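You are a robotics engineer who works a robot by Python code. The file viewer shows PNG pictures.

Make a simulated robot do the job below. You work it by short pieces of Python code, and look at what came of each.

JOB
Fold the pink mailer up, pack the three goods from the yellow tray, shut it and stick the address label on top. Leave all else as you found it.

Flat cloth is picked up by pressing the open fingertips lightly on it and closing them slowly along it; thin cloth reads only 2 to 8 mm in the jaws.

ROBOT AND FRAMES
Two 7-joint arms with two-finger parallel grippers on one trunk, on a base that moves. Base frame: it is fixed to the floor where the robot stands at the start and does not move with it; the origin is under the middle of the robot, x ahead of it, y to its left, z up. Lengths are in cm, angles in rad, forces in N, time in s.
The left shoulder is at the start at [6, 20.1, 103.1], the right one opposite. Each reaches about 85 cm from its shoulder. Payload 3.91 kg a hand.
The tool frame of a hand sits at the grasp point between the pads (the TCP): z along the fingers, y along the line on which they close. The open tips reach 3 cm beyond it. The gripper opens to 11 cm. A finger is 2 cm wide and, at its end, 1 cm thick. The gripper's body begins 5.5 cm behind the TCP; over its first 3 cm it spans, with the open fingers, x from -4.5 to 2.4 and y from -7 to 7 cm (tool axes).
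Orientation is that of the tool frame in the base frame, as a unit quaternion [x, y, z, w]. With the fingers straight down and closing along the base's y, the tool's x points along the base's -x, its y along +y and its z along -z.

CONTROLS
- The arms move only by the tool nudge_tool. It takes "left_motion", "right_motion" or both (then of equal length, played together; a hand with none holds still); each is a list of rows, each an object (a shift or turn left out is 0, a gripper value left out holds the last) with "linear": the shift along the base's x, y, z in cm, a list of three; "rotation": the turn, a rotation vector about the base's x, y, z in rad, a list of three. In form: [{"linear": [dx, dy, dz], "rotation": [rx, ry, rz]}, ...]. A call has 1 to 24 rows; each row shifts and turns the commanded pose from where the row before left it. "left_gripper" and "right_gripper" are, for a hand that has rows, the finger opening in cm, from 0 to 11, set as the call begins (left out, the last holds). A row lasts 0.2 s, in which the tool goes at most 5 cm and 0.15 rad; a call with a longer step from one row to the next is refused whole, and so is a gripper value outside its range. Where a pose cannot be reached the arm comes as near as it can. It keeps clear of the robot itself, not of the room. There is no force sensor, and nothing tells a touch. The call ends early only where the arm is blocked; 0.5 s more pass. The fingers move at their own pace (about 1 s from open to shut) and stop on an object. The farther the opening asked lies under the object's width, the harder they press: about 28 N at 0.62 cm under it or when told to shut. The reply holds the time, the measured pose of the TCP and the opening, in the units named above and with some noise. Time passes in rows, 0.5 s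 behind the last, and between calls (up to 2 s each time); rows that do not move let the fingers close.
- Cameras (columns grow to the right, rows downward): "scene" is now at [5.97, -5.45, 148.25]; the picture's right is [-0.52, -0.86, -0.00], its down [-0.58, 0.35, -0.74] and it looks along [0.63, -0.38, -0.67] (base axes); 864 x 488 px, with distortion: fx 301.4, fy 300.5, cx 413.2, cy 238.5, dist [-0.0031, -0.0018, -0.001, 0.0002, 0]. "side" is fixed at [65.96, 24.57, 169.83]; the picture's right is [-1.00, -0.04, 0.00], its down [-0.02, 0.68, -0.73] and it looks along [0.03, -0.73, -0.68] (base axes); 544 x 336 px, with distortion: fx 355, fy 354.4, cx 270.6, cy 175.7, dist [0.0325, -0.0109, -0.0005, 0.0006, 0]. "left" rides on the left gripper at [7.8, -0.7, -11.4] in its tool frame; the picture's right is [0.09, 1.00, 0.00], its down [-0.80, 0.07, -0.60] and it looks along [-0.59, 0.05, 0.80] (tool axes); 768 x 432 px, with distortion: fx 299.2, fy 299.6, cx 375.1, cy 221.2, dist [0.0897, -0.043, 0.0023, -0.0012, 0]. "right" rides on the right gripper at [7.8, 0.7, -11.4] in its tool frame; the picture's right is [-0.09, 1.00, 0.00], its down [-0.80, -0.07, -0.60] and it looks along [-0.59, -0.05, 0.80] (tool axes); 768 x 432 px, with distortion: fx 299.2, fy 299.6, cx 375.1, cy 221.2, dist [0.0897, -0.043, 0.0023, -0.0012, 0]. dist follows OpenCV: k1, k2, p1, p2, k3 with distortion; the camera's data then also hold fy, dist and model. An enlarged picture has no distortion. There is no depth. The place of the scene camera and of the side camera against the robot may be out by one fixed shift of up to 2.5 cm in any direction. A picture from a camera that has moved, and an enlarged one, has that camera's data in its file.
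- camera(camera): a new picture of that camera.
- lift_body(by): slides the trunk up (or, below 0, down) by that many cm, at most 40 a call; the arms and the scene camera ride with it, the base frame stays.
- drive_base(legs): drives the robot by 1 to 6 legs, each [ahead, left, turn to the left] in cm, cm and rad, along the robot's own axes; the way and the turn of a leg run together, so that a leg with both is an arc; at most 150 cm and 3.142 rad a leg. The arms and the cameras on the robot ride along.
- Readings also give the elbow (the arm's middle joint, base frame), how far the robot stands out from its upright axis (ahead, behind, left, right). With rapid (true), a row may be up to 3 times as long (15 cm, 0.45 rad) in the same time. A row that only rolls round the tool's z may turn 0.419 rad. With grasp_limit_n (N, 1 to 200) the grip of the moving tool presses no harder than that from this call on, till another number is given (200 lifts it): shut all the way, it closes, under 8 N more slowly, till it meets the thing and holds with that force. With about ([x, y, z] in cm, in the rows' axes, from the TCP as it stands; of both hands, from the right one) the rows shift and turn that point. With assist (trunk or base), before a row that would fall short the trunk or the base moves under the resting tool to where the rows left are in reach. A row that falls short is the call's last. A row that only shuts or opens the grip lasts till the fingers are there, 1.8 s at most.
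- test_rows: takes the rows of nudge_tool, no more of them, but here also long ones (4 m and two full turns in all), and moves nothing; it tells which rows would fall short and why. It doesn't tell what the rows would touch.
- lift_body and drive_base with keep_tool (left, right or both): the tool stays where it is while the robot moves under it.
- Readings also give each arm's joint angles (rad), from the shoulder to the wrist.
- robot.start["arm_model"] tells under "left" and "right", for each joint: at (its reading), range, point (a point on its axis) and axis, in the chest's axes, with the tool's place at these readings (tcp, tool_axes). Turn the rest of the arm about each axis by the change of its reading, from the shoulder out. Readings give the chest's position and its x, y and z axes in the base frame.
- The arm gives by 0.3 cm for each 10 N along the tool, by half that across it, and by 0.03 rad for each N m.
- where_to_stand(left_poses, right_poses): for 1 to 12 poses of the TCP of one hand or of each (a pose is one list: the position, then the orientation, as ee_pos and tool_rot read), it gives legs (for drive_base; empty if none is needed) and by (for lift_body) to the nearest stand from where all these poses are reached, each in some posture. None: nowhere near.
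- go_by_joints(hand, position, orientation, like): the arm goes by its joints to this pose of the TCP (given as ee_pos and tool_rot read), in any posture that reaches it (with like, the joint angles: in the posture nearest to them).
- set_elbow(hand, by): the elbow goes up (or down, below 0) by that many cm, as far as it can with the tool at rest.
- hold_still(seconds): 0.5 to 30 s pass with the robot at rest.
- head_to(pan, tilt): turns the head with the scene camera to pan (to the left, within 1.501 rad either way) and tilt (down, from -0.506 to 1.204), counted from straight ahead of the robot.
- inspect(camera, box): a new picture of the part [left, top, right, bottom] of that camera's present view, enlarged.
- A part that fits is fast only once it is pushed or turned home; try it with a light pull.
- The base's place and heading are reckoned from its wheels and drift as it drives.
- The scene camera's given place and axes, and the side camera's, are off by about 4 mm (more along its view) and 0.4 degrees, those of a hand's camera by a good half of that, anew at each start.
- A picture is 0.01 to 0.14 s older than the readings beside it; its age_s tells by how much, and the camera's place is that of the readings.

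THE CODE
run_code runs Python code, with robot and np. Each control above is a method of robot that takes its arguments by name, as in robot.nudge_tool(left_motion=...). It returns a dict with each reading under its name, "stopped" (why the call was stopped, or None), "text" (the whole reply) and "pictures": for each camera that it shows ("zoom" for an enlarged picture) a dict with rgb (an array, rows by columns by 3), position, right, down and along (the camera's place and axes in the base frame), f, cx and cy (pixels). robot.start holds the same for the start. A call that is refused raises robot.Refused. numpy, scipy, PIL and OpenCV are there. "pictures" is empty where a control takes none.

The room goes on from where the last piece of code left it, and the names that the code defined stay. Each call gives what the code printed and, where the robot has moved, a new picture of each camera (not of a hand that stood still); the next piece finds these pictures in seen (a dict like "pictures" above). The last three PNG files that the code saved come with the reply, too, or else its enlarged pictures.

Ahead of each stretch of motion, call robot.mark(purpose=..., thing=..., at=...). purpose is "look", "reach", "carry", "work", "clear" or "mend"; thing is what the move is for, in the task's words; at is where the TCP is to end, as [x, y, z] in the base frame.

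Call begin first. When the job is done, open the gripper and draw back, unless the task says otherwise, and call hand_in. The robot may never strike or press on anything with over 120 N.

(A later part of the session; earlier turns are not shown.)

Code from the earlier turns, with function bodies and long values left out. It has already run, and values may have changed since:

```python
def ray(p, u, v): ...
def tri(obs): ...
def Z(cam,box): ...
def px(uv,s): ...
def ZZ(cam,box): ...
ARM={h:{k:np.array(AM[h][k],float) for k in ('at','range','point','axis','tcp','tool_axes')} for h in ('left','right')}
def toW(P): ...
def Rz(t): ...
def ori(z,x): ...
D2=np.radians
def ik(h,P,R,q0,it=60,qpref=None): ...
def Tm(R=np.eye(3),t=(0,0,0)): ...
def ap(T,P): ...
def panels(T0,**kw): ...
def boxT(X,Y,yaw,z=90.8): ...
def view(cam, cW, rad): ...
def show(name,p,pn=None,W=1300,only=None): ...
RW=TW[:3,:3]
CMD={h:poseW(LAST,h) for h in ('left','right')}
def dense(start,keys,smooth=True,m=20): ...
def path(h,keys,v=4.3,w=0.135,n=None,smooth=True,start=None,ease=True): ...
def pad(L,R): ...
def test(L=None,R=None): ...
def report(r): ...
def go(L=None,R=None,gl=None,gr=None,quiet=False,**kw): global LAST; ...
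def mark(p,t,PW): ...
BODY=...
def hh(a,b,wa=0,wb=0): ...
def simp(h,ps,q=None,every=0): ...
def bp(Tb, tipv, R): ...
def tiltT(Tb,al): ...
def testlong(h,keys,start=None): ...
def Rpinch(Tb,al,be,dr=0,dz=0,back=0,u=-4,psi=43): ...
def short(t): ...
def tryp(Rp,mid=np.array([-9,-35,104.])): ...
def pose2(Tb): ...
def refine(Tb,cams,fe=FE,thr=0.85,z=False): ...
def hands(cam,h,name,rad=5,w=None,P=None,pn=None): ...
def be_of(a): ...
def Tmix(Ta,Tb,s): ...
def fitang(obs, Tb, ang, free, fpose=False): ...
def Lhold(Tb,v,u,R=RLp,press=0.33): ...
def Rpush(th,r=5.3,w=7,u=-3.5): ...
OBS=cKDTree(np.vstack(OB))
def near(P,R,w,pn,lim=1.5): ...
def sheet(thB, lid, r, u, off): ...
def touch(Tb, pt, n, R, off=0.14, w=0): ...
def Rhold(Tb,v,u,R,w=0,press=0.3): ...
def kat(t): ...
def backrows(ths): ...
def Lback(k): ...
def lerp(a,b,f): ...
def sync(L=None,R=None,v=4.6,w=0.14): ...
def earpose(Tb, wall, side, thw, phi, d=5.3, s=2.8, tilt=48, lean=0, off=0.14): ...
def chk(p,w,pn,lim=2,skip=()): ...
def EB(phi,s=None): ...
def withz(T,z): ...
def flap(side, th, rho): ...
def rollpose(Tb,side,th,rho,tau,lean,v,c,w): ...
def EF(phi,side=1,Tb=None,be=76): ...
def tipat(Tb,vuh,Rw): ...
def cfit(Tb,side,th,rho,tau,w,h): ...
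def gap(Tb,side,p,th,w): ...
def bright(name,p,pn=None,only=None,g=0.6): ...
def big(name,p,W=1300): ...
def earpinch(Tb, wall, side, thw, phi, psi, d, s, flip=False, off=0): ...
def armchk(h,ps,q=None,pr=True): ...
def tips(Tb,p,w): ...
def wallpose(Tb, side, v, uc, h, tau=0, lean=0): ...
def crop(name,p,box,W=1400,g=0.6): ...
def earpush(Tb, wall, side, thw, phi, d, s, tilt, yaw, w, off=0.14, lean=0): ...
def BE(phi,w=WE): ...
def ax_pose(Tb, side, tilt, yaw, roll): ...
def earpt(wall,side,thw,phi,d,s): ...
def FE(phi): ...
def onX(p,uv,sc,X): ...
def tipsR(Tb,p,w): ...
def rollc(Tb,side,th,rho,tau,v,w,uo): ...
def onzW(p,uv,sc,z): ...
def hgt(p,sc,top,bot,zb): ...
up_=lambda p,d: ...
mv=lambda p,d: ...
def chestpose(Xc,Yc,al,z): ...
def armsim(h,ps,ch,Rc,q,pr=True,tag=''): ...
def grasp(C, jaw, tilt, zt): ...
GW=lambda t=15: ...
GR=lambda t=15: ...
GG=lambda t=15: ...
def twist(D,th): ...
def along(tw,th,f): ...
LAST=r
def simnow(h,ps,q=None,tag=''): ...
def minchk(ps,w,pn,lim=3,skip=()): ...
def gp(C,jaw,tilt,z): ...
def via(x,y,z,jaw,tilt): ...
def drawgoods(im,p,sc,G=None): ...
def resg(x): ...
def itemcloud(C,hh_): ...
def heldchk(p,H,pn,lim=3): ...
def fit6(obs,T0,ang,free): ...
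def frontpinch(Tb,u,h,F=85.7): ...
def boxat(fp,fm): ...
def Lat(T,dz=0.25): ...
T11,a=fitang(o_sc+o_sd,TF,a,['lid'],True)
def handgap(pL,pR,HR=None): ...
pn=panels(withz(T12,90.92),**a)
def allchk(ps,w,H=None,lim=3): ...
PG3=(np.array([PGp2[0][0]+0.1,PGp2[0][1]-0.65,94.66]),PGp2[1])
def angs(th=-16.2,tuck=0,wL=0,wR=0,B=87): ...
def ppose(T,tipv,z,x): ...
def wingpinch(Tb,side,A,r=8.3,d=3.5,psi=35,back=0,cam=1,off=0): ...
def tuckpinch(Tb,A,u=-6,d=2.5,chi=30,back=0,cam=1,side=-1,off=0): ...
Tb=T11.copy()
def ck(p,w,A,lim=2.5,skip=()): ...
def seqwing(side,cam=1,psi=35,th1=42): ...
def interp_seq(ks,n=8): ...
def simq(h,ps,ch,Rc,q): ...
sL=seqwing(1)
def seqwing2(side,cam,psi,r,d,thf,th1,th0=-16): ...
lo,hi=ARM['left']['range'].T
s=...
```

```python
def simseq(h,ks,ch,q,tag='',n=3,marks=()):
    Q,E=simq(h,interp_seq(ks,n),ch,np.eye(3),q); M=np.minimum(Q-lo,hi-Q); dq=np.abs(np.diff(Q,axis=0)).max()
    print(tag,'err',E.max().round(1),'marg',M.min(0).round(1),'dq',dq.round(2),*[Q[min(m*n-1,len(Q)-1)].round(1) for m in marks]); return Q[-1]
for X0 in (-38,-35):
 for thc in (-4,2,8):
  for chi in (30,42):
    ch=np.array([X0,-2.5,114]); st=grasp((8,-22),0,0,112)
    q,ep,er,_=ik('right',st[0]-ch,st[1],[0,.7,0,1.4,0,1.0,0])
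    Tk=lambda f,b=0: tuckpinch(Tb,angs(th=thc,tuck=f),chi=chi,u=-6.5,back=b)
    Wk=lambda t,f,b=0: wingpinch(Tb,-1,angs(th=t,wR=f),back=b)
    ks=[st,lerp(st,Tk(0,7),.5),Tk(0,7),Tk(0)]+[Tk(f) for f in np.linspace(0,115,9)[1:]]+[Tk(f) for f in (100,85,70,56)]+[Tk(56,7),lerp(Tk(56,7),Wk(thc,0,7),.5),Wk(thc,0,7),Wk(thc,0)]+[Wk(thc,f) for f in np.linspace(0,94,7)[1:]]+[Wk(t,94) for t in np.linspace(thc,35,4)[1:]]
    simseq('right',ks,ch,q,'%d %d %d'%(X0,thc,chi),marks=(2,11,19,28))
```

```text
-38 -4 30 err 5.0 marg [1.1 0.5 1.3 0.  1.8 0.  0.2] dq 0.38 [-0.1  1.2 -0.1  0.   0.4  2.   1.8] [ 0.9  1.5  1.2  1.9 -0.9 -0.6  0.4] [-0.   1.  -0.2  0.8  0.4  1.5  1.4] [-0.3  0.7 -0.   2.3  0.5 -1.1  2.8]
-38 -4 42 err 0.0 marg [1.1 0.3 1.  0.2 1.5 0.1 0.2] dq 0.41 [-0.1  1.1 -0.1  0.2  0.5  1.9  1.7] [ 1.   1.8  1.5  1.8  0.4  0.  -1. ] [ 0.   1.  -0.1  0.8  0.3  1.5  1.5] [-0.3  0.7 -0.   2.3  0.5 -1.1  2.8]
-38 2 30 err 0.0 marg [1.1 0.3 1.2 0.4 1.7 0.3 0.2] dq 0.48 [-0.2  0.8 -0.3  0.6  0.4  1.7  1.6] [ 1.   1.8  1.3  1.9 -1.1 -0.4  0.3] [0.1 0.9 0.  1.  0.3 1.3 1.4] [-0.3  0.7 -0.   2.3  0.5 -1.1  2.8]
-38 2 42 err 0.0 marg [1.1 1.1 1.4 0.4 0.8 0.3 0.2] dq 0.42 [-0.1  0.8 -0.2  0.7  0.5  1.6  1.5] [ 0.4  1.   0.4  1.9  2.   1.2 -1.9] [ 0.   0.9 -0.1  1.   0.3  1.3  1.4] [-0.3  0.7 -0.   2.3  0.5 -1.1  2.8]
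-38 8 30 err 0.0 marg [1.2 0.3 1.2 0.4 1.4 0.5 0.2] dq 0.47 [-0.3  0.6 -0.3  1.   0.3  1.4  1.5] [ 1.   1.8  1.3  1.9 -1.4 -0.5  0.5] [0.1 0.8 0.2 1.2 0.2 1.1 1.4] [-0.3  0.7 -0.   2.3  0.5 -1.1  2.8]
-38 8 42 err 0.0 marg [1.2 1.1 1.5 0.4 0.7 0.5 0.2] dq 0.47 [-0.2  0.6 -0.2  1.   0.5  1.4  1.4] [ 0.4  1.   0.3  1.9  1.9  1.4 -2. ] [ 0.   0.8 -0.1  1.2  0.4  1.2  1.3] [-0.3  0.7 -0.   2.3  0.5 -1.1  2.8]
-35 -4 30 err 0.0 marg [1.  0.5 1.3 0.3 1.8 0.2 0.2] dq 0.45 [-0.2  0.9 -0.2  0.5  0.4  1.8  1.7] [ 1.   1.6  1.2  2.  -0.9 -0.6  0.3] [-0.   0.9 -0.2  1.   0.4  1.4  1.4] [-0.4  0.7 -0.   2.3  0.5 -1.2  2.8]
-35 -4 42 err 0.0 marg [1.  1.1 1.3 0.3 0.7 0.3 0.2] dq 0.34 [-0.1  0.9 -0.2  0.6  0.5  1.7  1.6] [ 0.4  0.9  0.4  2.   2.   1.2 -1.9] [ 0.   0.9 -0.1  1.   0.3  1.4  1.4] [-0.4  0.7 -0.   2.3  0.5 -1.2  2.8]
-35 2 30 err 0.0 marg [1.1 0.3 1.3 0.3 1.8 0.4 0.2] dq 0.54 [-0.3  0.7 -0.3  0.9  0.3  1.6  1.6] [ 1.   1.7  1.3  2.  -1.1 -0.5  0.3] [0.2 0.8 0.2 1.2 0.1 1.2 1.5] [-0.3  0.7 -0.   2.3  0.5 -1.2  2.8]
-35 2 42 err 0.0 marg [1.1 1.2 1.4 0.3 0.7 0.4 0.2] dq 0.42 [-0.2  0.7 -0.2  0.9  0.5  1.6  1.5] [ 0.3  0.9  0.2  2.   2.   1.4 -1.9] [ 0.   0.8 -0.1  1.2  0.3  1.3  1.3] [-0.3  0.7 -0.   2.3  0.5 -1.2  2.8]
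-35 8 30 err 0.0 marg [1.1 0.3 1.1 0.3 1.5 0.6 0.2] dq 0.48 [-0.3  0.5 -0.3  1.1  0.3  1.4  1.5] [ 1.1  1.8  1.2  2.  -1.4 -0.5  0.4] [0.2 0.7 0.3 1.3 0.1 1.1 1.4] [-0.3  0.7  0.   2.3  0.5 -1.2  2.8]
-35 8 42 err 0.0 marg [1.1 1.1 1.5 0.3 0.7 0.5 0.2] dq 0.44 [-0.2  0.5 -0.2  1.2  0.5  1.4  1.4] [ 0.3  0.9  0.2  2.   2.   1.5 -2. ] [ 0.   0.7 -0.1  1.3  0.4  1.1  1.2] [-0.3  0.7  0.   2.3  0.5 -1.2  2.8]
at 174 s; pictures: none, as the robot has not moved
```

```python
for ph in (0,60,90,115): A=angs(th=2,tuck=ph); print(ph,ck(tuckpinch(Tb,A,chi=42,u=-6.5,d=2.7),0.3,A,lim=4,skip=('fing-tuck',)))
x,y,hd=LAST['robot x, y, heading']; b0=toW([x,y,0]); h0=hd-np.arctan2(RW[1,0],RW[0,0]); print(b0,np.degrees(h0))
b1=np.array([-35,-3.8,0]); h1=D2(1.9)
B0=Tm(Rz(h0),b0*[1,1,0]); B1=Tm(Rz(h1),b1); th=h1-h0; Dd=(Rz(h0).T@(b1-b0))[:2]; tw=twist(Dd,th); print(tw,th)
def tp(T,p): return (ap(T,p[0]),T[:3,:3]@p[1])
L1f=mv(wingpinch(Tb,1,angs(),back=11),(-7,0,0)); R1f=mv(tuckpinch(Tb,angs(th=2),chi=42,u=-6.5,d=2.7,back=11),(-5,-1,-1))
G=B0@np.linalg.inv(B1); L1=tp(G,L1f); R1=tp(G,R1f); print(L1f[0],R1f[0],L1[0],R1[0])
sw={'left':[],'right':[]}; bs=[]
for f in np.linspace(0,1,21):
    d_,t_=along(tw,th,f); Bf=B0@Tm(Rz(t_),(*d_,0)); bs.append((Bf[:2,3].round(1).tolist(),round(np.degrees(h0+t_)))); Gf=Bf@np.linalg.inv(B0)
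    sw['left'].append(tp(Gf,L1)); sw['right'].append(tp(Gf,R1))
print(bs[::4])
for h in sw: print(h,[p_[0].round(0).tolist() for p_ in sw[h][::5]],minchk(sw[h],4,pn,7))
kR=[up_(PG3,5),mv(up_(PG3,10),(-1.5,0,0)),R1]; kL=[L1]
print(allchk(dense(CMD['right'],kR),7.6,lim=4),allchk(dense(CMD['left'],kL),4,lim=5))
pR=path('right',kR); pL=path('left',kL,n=len(pR)); print(len(pR),len(pL)); simnow('right',pR); simnow('left',pL); print(min(handgap(a_,b_) for a_,b_ in zip(pL,pR)))
test(pL,pR)
```

```text
0 ['body-tuck 3.8', 'fing-lid 2.0']
60 ['body-tuck 3.8', 'fing-lid 2.0']
90 ['body-tuck 3.8', 'fing-lid 2.0', 'fing-wR 3.9']
115 ['body-tuck 3.8', 'body-oR 4.0', 'body-sR 4.0', 'fing-lid 1.4', 'fing-wR 3.4']
[-32.21043821 -40.47561333   0.        ] 45.12686246324404
[12.36550289 35.58112296] -0.7544510752903547
[ 21.23633224  20.13853971 117.43400889] [ 18.03602666 -19.15679896 125.58165183] [ -7.62920711  15.48278037 117.43400889] [ 16.9518352  -15.3415275  125.58165183]
[([-32.2, -40.5], 45), ([-35.0, -33.5], 36), ([-36.7, -26.1], 28), ([-37.2, -18.6], 19), ([-36.7, -11.1], 11), ([-35.0, -3.8], 2)]
left [[-8.0, 15.0, 117.0], [-1.0, 19.0, 117.0], [6.0, 21.0, 117.0], [14.0, 21.0, 117.0], [21.0, 20.0, 117.0]] {'fing-wL': (5.9, 20)}
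right [[17.0, -15.0, 126.0], [17.0, -16.0, 126.0], [18.0, -17.0, 126.0], [18.0, -18.0, 126.0], [18.0, -19.0, 126.0]] {}
({'body-B': (3.0, 0), 'body-lid': (1.7, 0), 'body-feR': (2.9, 0), 'body-beR': (2.2, 0), 'body-oR': (1.4, 0), 'body-sR': (1.4, 0), 'body-iR': (1.4, 0), 'body-wR': (2.5, 0), 'fing-B': (2.5, 0), 'fing-lid': (3.0, 21), 'fing-feR': (2.9, 0), 'fing-beR': (0.1, 0), 'fing-oR': (0.2, 0), 'fing-sR': (0.1, 0), 'fing-iR': (0.1, 0), 'fing-wR': (3.1, 22)}, 61) ({}, 21)
13 14
 right err 0.00 marg 0.46 card 20.5 q4min 1.08 |q6|min 0.83 q [-0.2   0.47 -0.35  1.17  0.54  1.55  1.41] elb [  2. -45. 144.] wr [ 26. -25. 141.]
 left err 0.00 marg 0.17 card 50.1 q4min 0.75 |q6|min 1.14 q [ 0.06  0.83 -0.14  0.75  0.34  1.84  1.58] elb [-31.   2. 135.] wr [-13.  27. 134.]
13.23608244284904
14 rows: every row is in reach
at 174 s; pictures: scene, side
```

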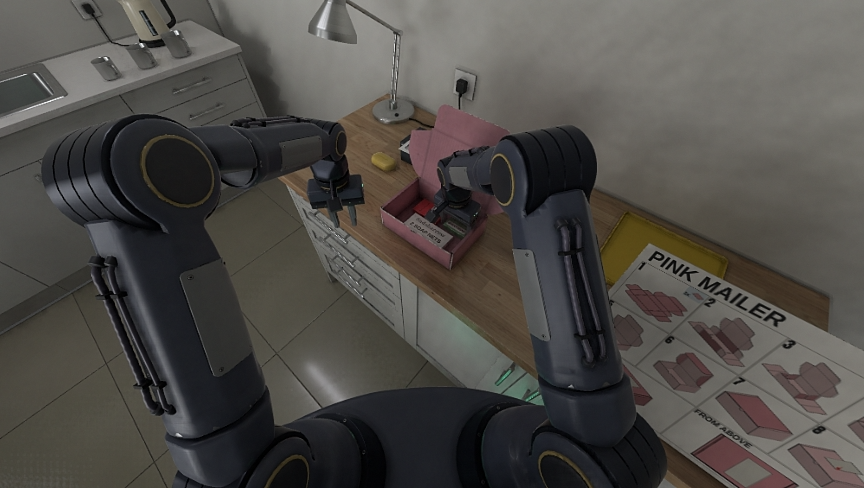

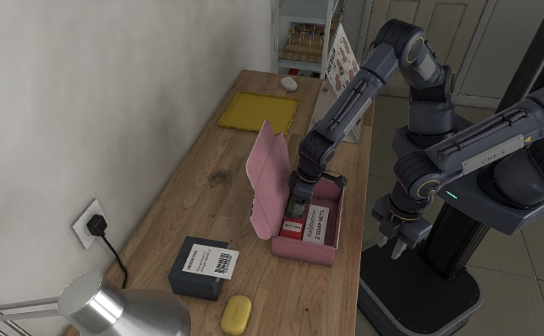

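```python
pa=ZZ('scene',[270,0,450,130]); sa=show('a',pa); pb=ZZ('side',[0,216,230,336]); sb=show('b',pb)
print(OBS.data.min(0),OBS.data.max(0),len(OBS.data))
```

```text
[ 23.2 -40.8  90.7] [43.48914893 32.         98.08849125] 3632
at 174 s; pictures: a.png, b.png
```

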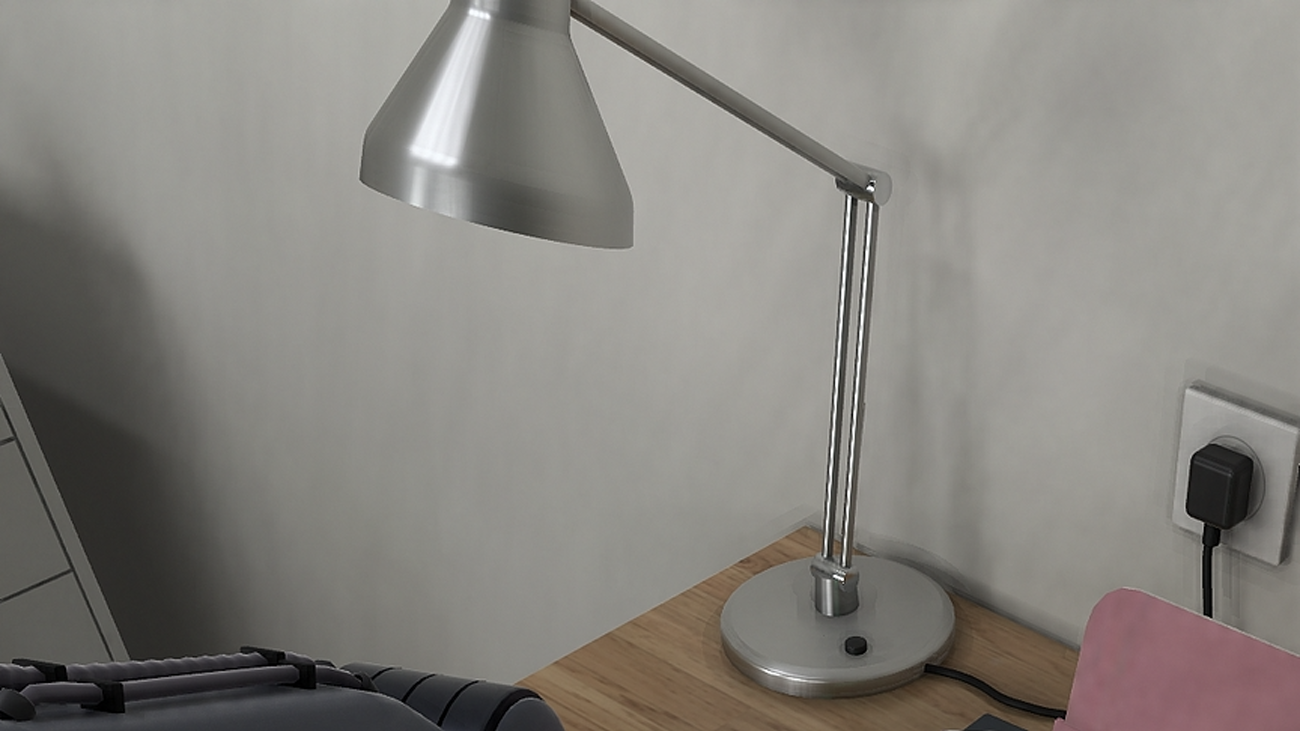

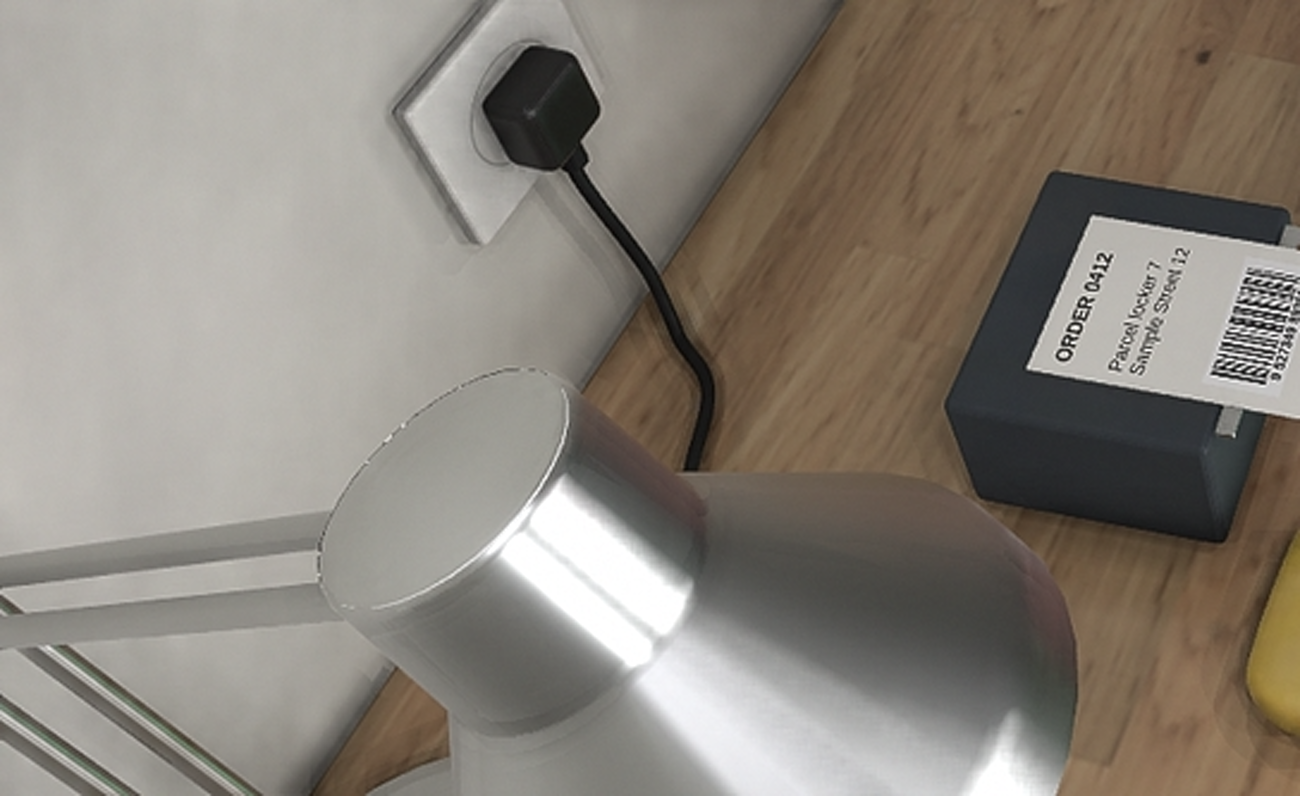

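```python
Xn,r_=tri([(pa,*px((520,12),sa)),(pb,*px((578,605),sb))]); print('neck',toW(Xn).round(1),r_)
Xr,r_=tri([(pa,*px((497,210),sa)),(pb,*px((790,760),sb))]); print('rim centre',toW(Xr).round(1),r_)
dist=np.linalg.norm(Xr-pa['position']); print('radius',np.linalg.norm(ray(pa,*px((360,180),sa))-ray(pa,*px((633,245),sa)))*dist/2)
LAMP=(toW(Xr),toW(Xn))
def lampgap(ps):
    S=np.linspace(LAMP[0],LAMP[1],8); rad=np.linspace(7.3,3.5,8); out=99
    for P,R in ps:
        for b_,r0 in ((10,5),(15,5),(20.5,6.5)): out=min(out,(np.linalg.norm(S-(P-b_*R[:,2]),axis=1)-rad-r0).min())
    return round(out,1)
print(lampgap(sw['left']),lampgap([wingpinch(Tb,1,angs(),back=b_) for b_ in (0,)]),lampgap([wingpinch(Tb,1,angs(),back=7)]))
```

```text
neck [ 32.6  47.9 131.4] [0.33 0.33]
rim centre [ 29.6  47.7 124.2] [0.32 0.32]
radius 6.740431072411734
4.8 8.2 5.3
at 174 s; pictures: none, as the robot has not moved
```

```python
L1f=mv(wingpinch(Tb,1,angs(),back=8),(-9,0,0)); L1=tp(G,L1f)
sw['left']=[]
for f in np.linspace(0,1,21):
    d_,t_=along(tw,th,f); sw['left'].append(tp(B0@Tm(Rz(t_),(*d_,0))@np.linalg.inv(B0),L1))
print(minchk(sw['left'],4,pn,7),lampgap(sw['left']))
kR=[mv(up_(PG3,2.2),(0,-0.03,0)),mv(up_(PG3,5.5),(-0.3,0.2,0)),mv(up_(PG3,10.5),(-1.8,0.2,0)),R1]
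pR=path('right',kR); pL=path('left',[L1],n=len(pR)); pR=path('right',kR,n=len(pL))
mark('clear','the goods in the mailer',R1[0])
go(pL,pR,gl=4.0,grasp_limit_n=200)
```

```text
{'fing-wL': (5.3, 20)} 6.1
left W [ -8.35  12.41 115.17] meas-cmd [-0.  -0.   0.1] [0.    0.003 0.002] grip 3.94 q [-0.028, 0.735, -0.267, 1.011, 0.4, 1.698, 1.504]
right W [ 16.74 -15.17 125.79] meas-cmd [-0.21  0.18  0.21] [-0.007  0.006 -0.002] grip 7.62 q [-0.202, 0.469, -0.344, 1.168, 0.536, 1.55, 1.433]
['time_s: 177.3', "left joints allow a turn about the tool's z of: [5.061, -1.571]", "right joints allow a turn about the tool's z of: [1.745, -4.712]"] stopped: None
at 177 s; pictures: scene, right, left, side
```

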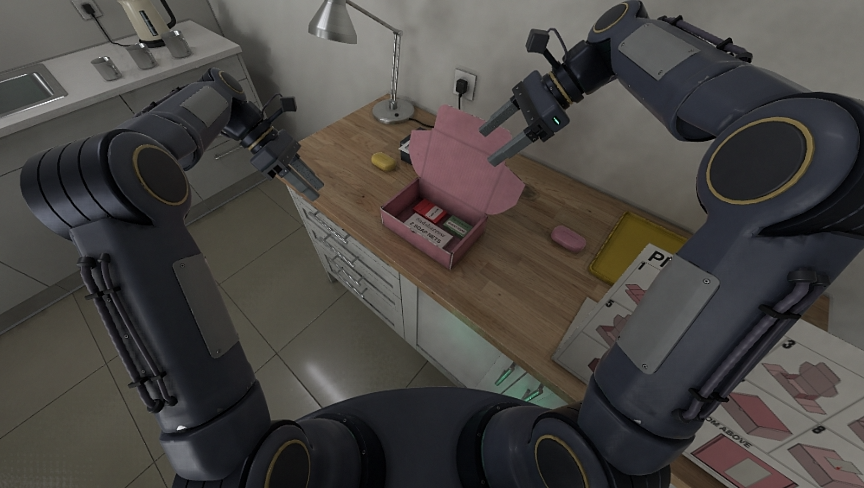

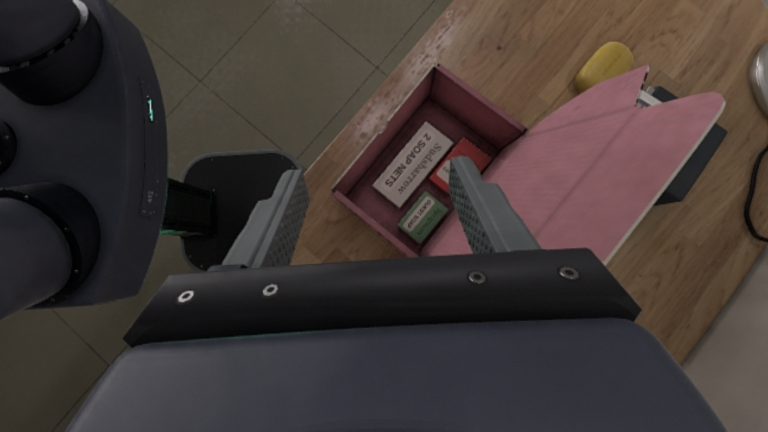

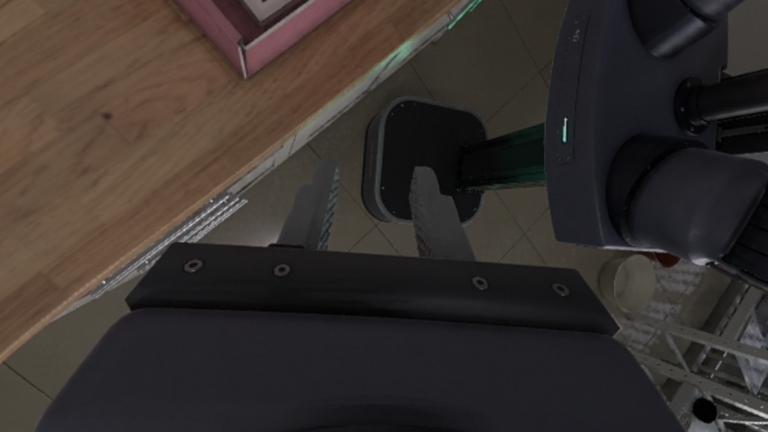

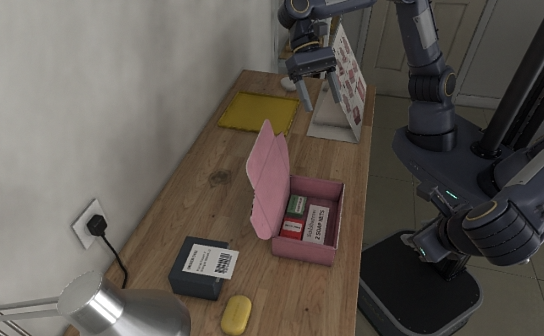

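```python
mark('reach','mailer lid',L1f[0])
r=robot.drive_base(legs=[[float(tw[0]),float(tw[1]),float(th)]]); LAST=r
x,y,hd=r['robot x, y, heading']; b2=toW([x,y,0]); h2=hd-np.arctan2(RW[1,0],RW[0,0]); print(b2,np.degrees(h2),r['stopped'])
G2_=Tm(Rz(h2),b2*[1,1,0])@np.linalg.inv(B0)
for h in ('left','right'): CMD[h]=tp(G2_,CMD[h])
report(r)
p=view('scene',ap(T11,[3,0,12]),20); bright('a',p,pn,g=0.8)
```

```text
[-34.65056277  -4.85072887   0.        ] 1.6393658128145554 None
left W [ 19.25  17.21 115.19] meas-cmd [0.19 0.11 0.12] [ 0.004  0.001 -0.001] grip 3.94 q [-0.03, 0.737, -0.267, 1.009, 0.4, 1.7, 1.503]
right W [ 18.43 -20.18 125.72] meas-cmd [0.11 0.27 0.14] [-0.003  0.009 -0.007] grip 7.62 q [-0.202, 0.471, -0.344, 1.168, 0.536, 1.552, 1.433]
['time_s: 180.1'] stopped: None
at 180 s; pictures: scene, right, left, side, a.png
```

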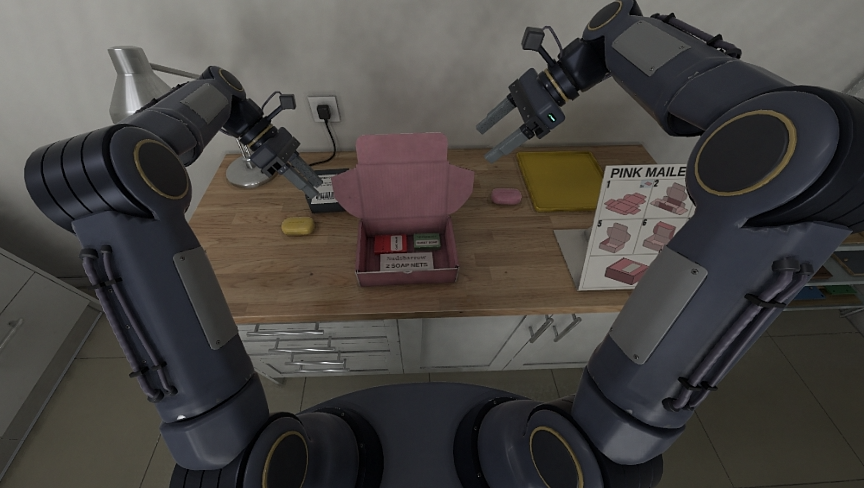

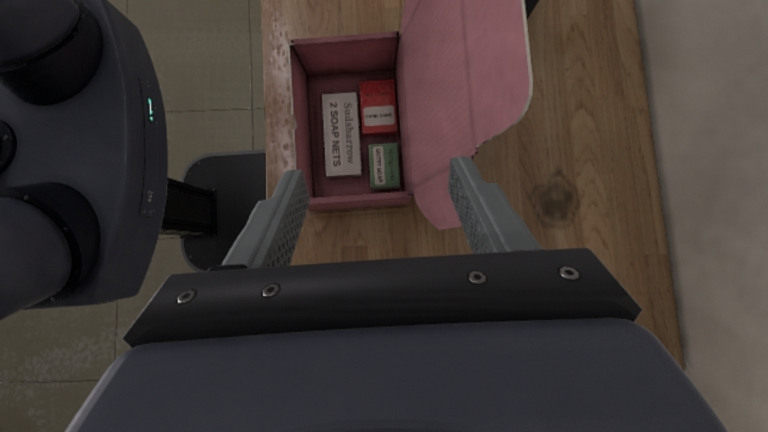

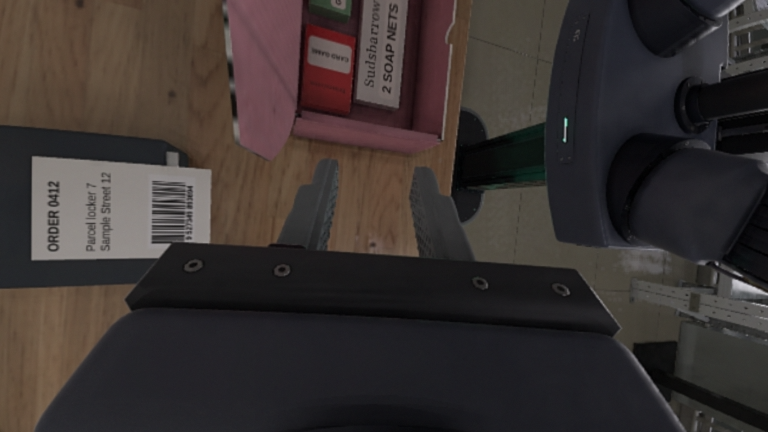

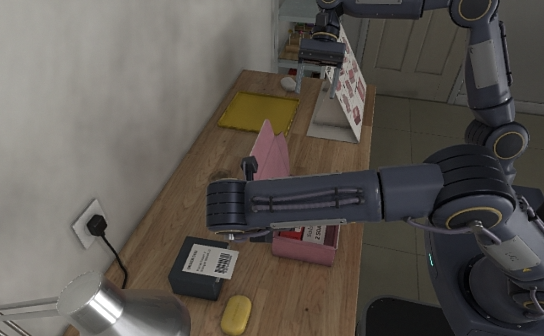

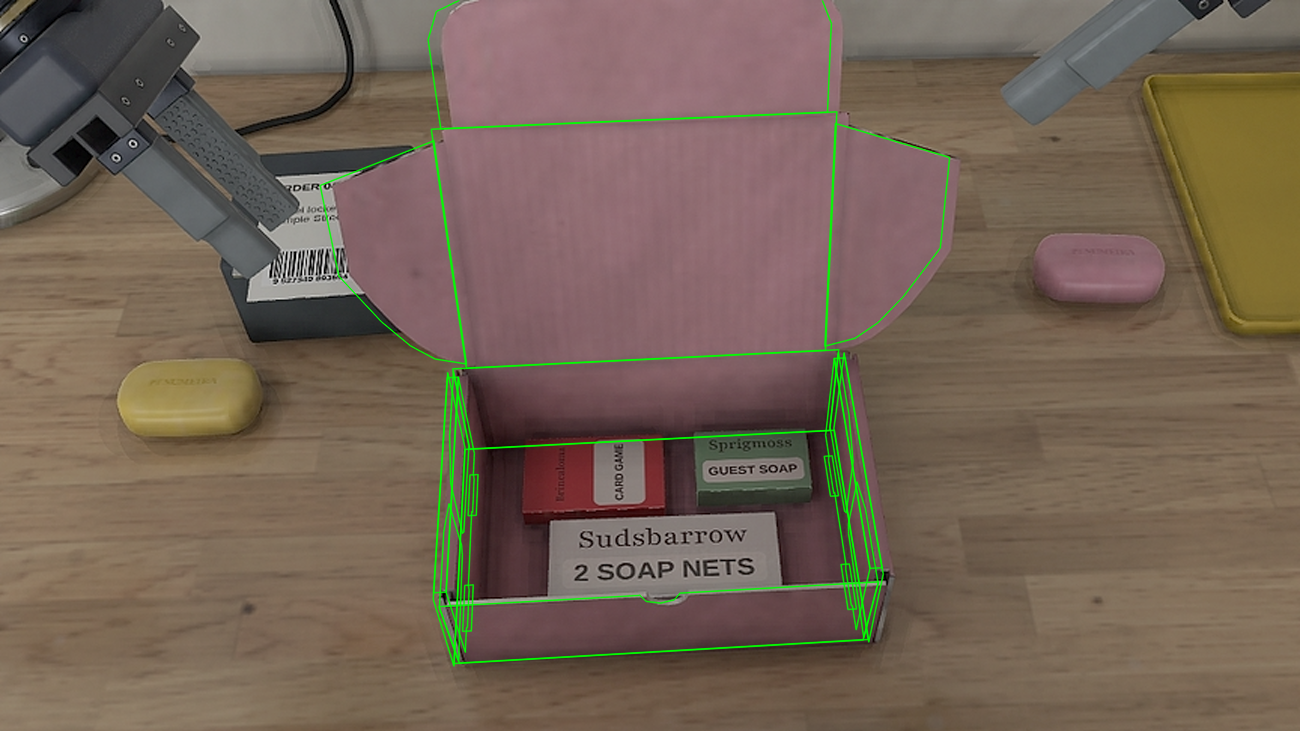

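```python
pa=view('scene',ap(T11,[3,0,13]),19); bright('a',pa,None,g=0.75); sa=1300/pa['rgb'].shape[1]
pb=Z('left',[180,0,500,180]); bright('b',pb,None,g=0.7); sb=1300/pb['rgb'].shape[1]
pc=Z('right',[200,0,620,236]); bright('c',pc,None,g=0.7); sc_=1300/pc['rgb'].shape[1]
```

```text
at 180 s; pictures: a.png, b.png, c.png
```

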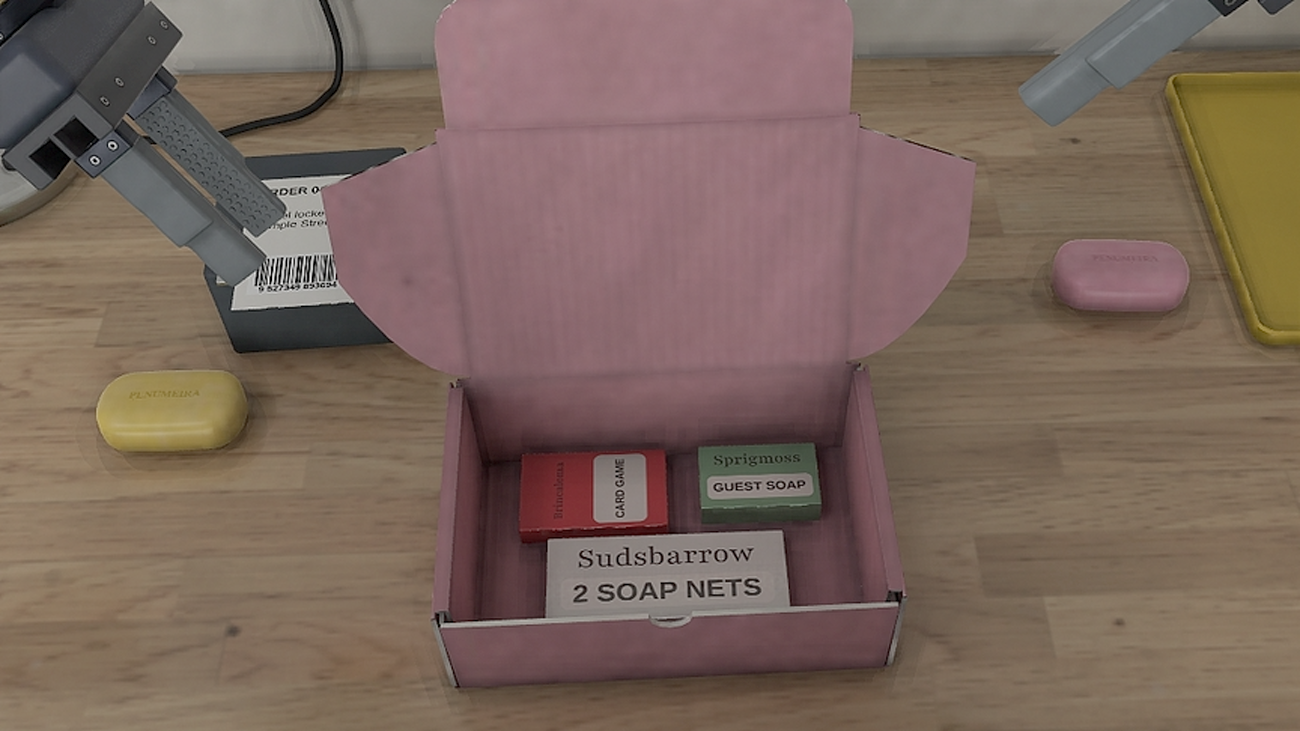

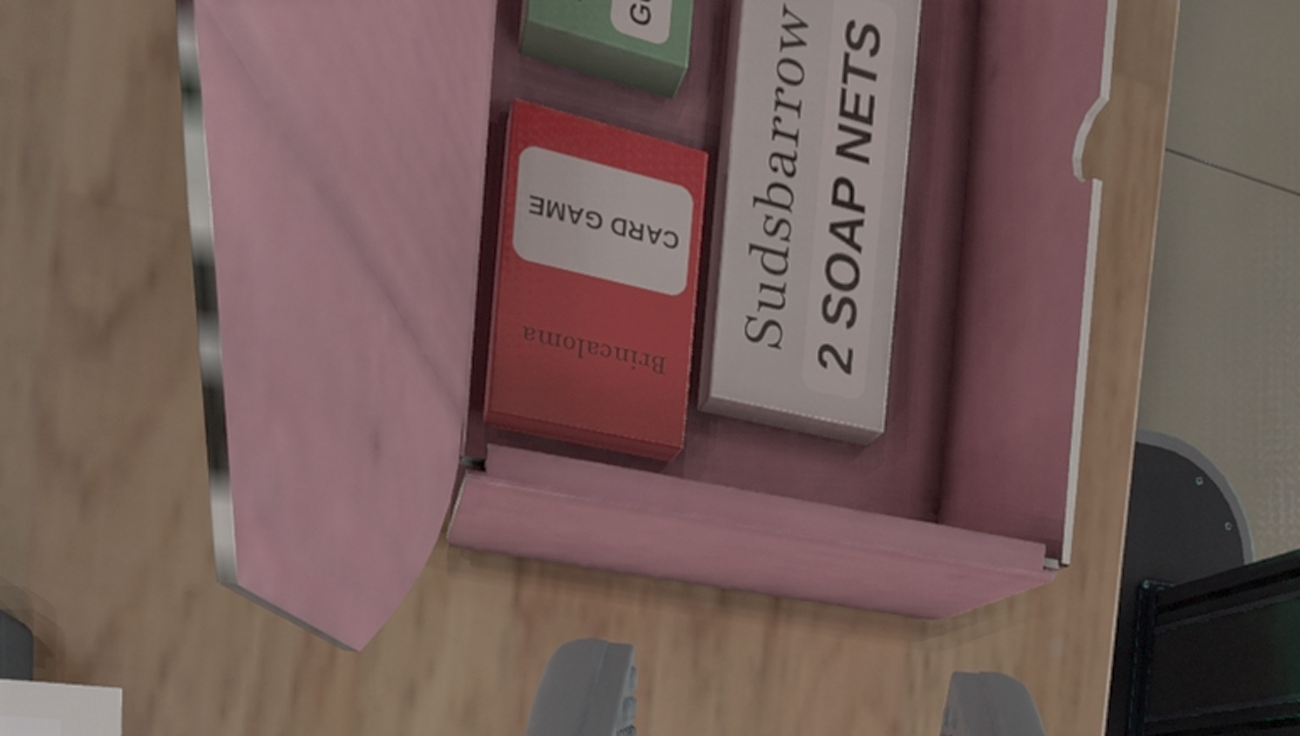

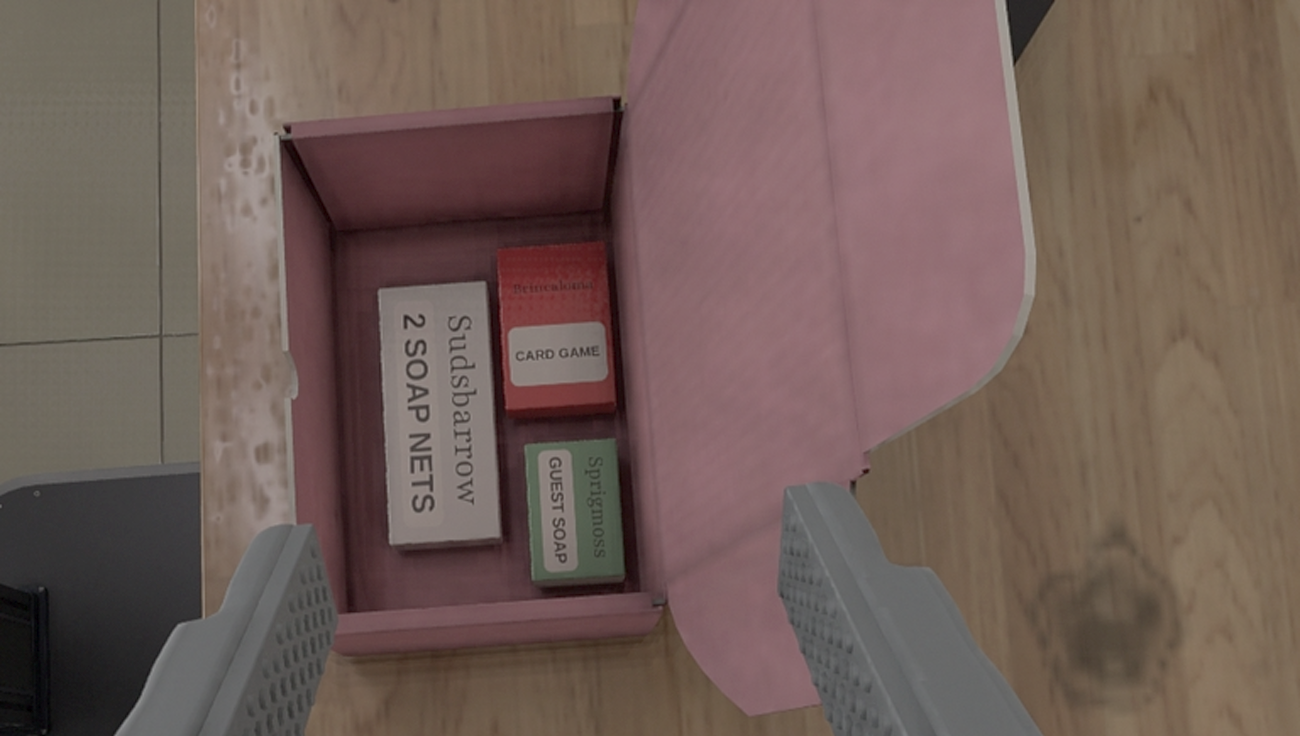

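```python
oa=[(pa,sa,(440,623),'F',(-14.9,11.55)),(pa,sa,(899,602),'F',(-14.9,-11.55)),(pa,sa,(323,187),'wL',(27.15,17.1)),(pa,sa,(975,163),'wR',(27.15,-17.1)),(pa,sa,(339,281),'wL',(21.6,17.1)),(pa,sa,(965,257),'wR',(21.6,-17.1)),(pa,sa,(436,130),'lid',(30.05,10.75)),(pa,sa,(859,115),'lid',(30.05,-10.75)),(pa,sa,(449,388),'sL',(7.4,19.2)),(pa,sa,(868,369),'sR',(7.4,-19.2))]
ob=[(pb,sb,(238,585),'wL',(27.15,17.1)),(pb,sb,(359,651),'wL',(21.6,17.1)),(pb,sb,(1061,563),'F',(-14.9,11.55)),(pb,sb,(489,447),'sL',(7.4,19.85)),(pb,sb,(1045,544),'sL',(-7.4,19.85)),(pb,sb,(1093,181),'F',(-14.9,1.05))]
oc=[(pc,sc_,(280,134),'F',(-14.9,11.55)),(pc,sc_,(292,137),'sL',(-7.4,19.85)),(pc,sc_,(613,110),'sL',(7.4,19.85)),(pc,sc_,(652,592),'sR',(7.4,-19.85)),(pc,sc_,(749,715),'wR',(21.6,-17.1)),(pc,sc_,(864,452),'tuck',(30.05,-10.25)),(pc,sc_,(1024,292),'tuck',(36.8,-8.2))]
A0=dict(a); A0.update(tuck=0,wL=0,wR=0)
for nm,o,fr in (('scene',oa,['lid']),('left',ob,['lid']),('right',oc,['lid']),('all',oa+ob+oc,['lid','B','F','tuck','wL','wR'])):
    print(nm); T_,a_=fit6(o,T11,A0,fr)
for nm,o in (('scene',oa),('left',ob),('right',oc)):
    for z_ in (90.92,91.2): print(nm,z_); fitang(o,withz(T11,z_),A0,['lid'],True)
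```

```text
scene
{'lid': -12.2} [14.87 -2.95 90.88] ypr [1.3 0.9 0. ] res [0.01 0.02 0.1  0.07 0.04 0.03 0.04 0.04 0.12 0.17]
left
{'lid': -14.4} [14.53 -3.24 90.52] ypr [ 1.8 -0.6 -0.1] res [0.02 0.02 0.06 0.02 0.1  0.05]
right
{'lid': -13.8} [14.65 -2.52 90.35] ypr [1.8 0.5 1.5] res [0.1  0.1  0.02 0.06 0.09 0.31 0.21]
all
{'lid': -18.8, 'B': 90.3, 'F': 87.7, 'tuck': 1.4, 'wL': -0.2, 'wR': -3.7} [14.71 -2.88 91.  ] ypr [ 1.8 -0.3  0.8] res [0.09 0.08 0.12 0.09 0.16 0.11 0.14 0.18 0.02 0.23 0.19 0.06 0.04 0.16
 0.1  0.22 0.06 0.04 0.11 0.08 0.13 0.18 0.52]
scene 90.92
{'lid': -12.3} (array([14.94, -2.95, 90.92]), 0.0234) res [0.1  0.07 0.17 0.14 0.03 0.1  0.04 0.07 0.13 0.14]
scene 91.2
{'lid': -11.9} (array([14.73, -2.95, 91.2 ]), 0.0234) res [0.14 0.11 0.27 0.24 0.12 0.18 0.11 0.15 0.11 0.09]
left 90.92
{'lid': -12.4} (array([14.63, -3.09, 90.92]), 0.0281) res [0.03 0.05 0.15 0.15 0.06 0.18]
left 91.2
{'lid': -11.5} (array([14.72, -3.  , 91.2 ]), 0.0266) res [0.04 0.09 0.19 0.25 0.08 0.26]
right 90.92
{'lid': -14.2} (array([14.64, -3.01, 90.92]), 0.0184) res [0.09 0.12 0.17 0.2  0.19 0.1  0.66]
right 91.2
{'lid': -13.7} (array([14.67, -3.13, 91.2 ]), 0.0186) res [0.15 0.05 0.16 0.24 0.26 0.12 0.7 ]
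at 180 s; pictures: none, as the robot has not moved
```

```python
for z_ in (90.8,90.92,91.05):
    T13,A13=fitang(oa+ob+oc[:-1],withz(T11,z_),A0,['lid','B','F'],True)
T13,A13=fitang(oa+ob+oc[:-1],withz(T11,90.92),A0,['lid','B','F'],True)
pn=panels(T13,**A13)
for ua,ub,vu in (((323,187),(238,585),(27.15,17.1)),((339,281),(359,651),(21.6,17.1))):
    X,r_=tri([(pa,*px(ua,sa)),(pb,*px(ub,sb))]); print(toW(X).round(2),r_,ap(pn['wL'][0],[*vu,0]).round(2))
bright('b',pb,pn,only=['wL','B','F','sL','oL']); bright('c',pc,pn,only=['wR','B','F','sL','sR','tuck','lid'])
```

```text
{'lid': -12.1, 'B': 86.1, 'F': 87.4} (array([14.68, -3.01, 90.8 ]), 0.0296) res [0.28 0.12 0.26 0.08 0.23 0.06 0.13 0.03 0.27 0.25 0.25 0.29 0.16 0.24
 0.18 0.21 0.15 0.21 0.14 0.11 0.04 0.07]
{'lid': -12.9, 'B': 86.8, 'F': 87.5} (array([14.67, -3.01, 90.92]), 0.0288) res [0.21 0.09 0.23 0.11 0.19 0.09 0.07 0.04 0.19 0.19 0.22 0.23 0.11 0.21
 0.13 0.2  0.07 0.13 0.07 0.09 0.03 0.09]
{'lid': -14.0, 'B': 87.5, 'F': 87.6} (array([14.65, -3.01, 91.05]), 0.0281) res [0.13 0.09 0.22 0.16 0.16 0.13 0.03 0.1  0.12 0.12 0.18 0.16 0.06 0.18
 0.11 0.21 0.01 0.05 0.01 0.07 0.09 0.11]
{'lid': -12.9, 'B': 86.8, 'F': 87.5} (array([14.67, -3.01, 90.92]), 0.0288) res [0.21 0.09 0.23 0.11 0.19 0.09 0.07 0.04 0.19 0.19 0.22 0.23 0.11 0.21
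 0.13 0.2  0.07 0.13 0.07 0.09 0.03 0.09]
[ 25.45  14.26 110.17] [0.13 0.13] [ 25.61  14.41 109.93]
[ 23.89  14.25 105.  ] [0.04 0.04] [ 24.06  14.37 104.6 ]
at 180 s; pictures: b.png, c.png
```

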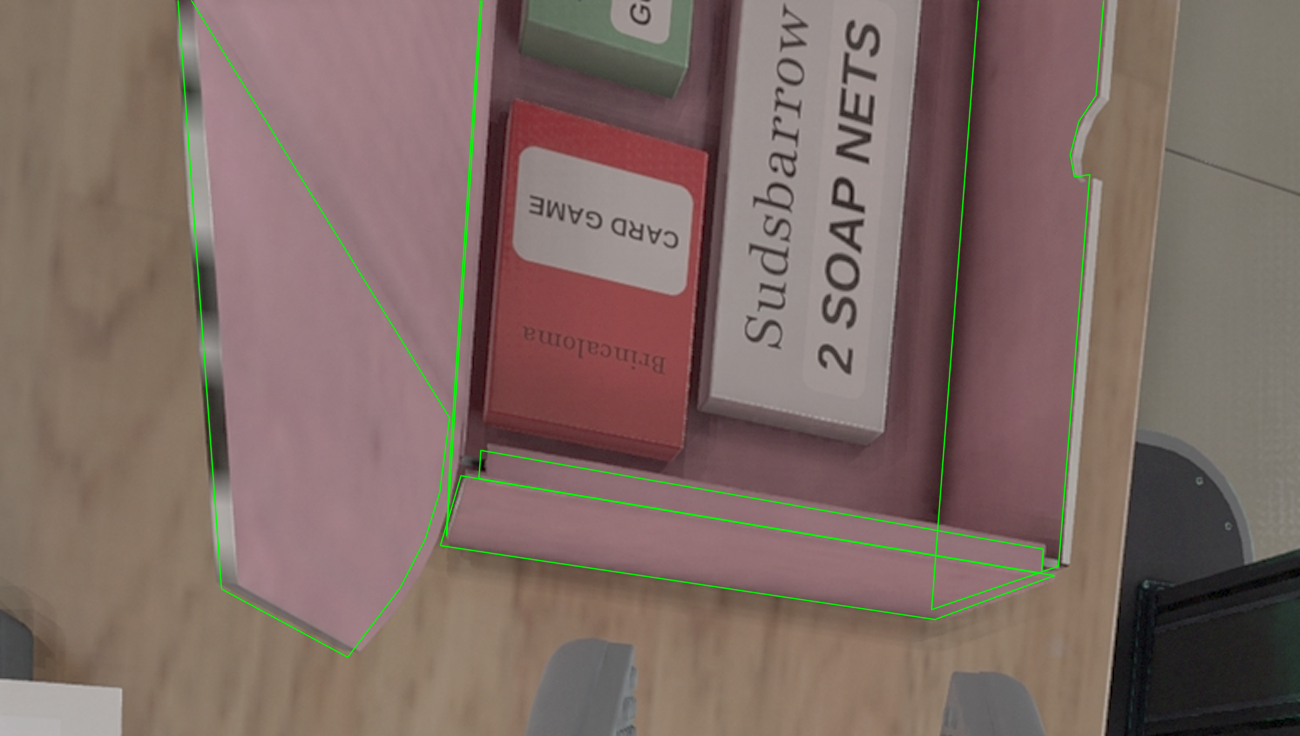

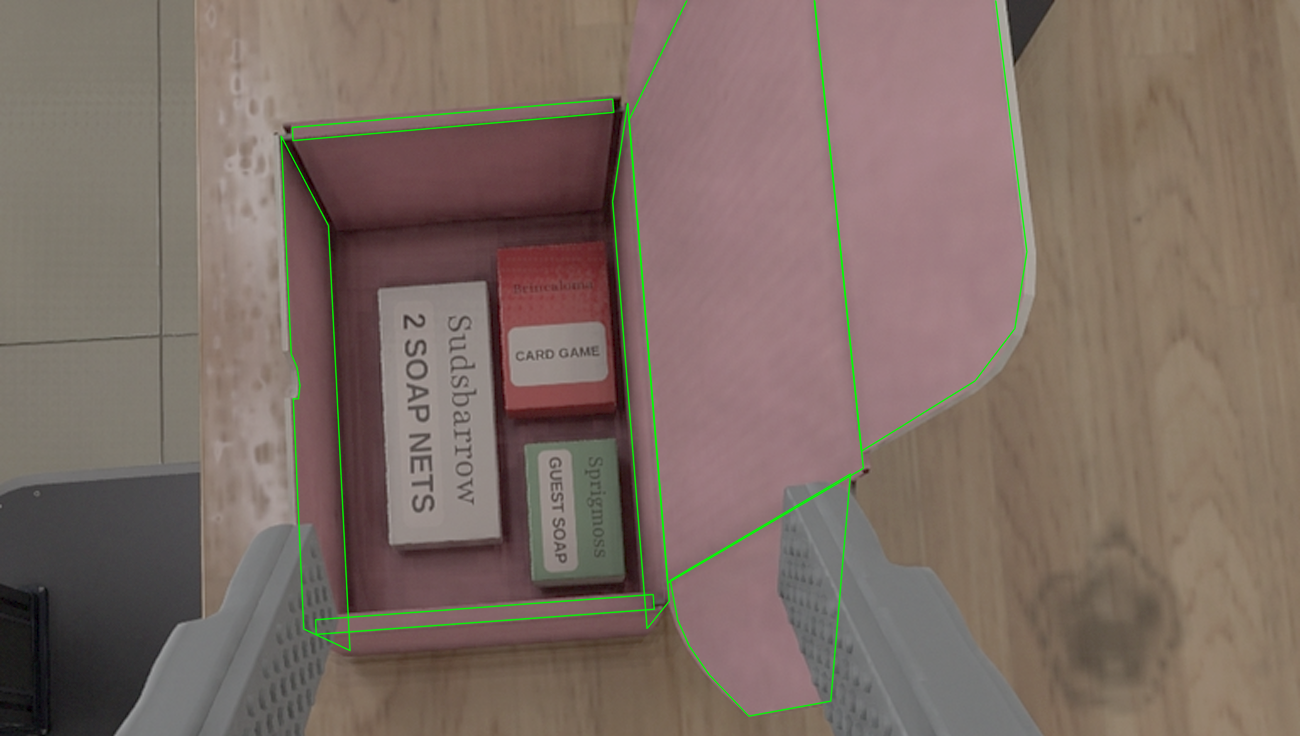

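```python
Tb=boxT(14.62,-3.03,0.028,91.15); a.update(B=88,F=87.6,lid=-14.3)
def angs(th=-16.3,tuck=0,wL=0,wR=0,B=88):
    d=dict(a); d.update(B=B,lid=90+th-B,tuck=tuck,wL=wL,wR=wR); return d
OFF={'left':np.array([0.1,0.1,0.1]),'right':np.array([-0.03,0.24,0.17])}
cm=lambda h,p:(p[0]-OFF[h],p[1])
pn=panels(Tb,**angs())
WL=lambda th=-16.3,f=0,**k: cm('left',wingpinch(Tb,1,angs(th=th,wL=f),**k))
WR=lambda th=-16.3,f=0,**k: cm('right',wingpinch(Tb,-1,angs(th=th,wR=f),**k))
kL=[mv(WL(back=8),(-1.5,0,0)),WL(back=5.5),WL()]
print(allchk(dense(CMD['left'],kL),4,lim=3),lampgap(dense(CMD['left'],kL))); pL=path('left',kL,v=3.5); simnow('left',pL); test(pL)
mark('reach','left wing of the mailer lid',WL()[0])
go(pL)
pb=Z('left',[215,20,535,260]); bright('b',pb,pn,only=['wL','B','lid'])
hands('scene','left','a',rad=7,pn=pn)
```

```text
({'fing-wL': (1.5, 50)}, 61) 5.5
 left err 0.00 marg 0.12 card 58.1 q4min 0.49 |q6|min 1.65 q [ 0.01  1.   -0.14  0.76  0.37  1.65  1.58] elb [ -1.  23. 131.] wr [ 30.  25. 125.]
6 rows: every row is in reach
left W [ 25.27  13.14 108.67] meas-cmd [ 0.14  0.05 -0.06] [ 0.004 -0.001 -0.   ] grip 3.94 q [-0.024, 0.998, -0.237, 0.766, 0.436, 1.663, 1.552]
right W [ 18.41 -20.22 125.72] meas-cmd [0.09 0.22 0.14] [-0.003  0.009 -0.007] grip 7.62 q [-0.202, 0.469, -0.344, 1.168, 0.536, 1.55, 1.433]
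['time_s: 182.2', "left joints allow a turn about the tool's z of: [4.887, -1.571]"] stopped: None
at 182 s; pictures: scene, left, side, b.png, a.png
```

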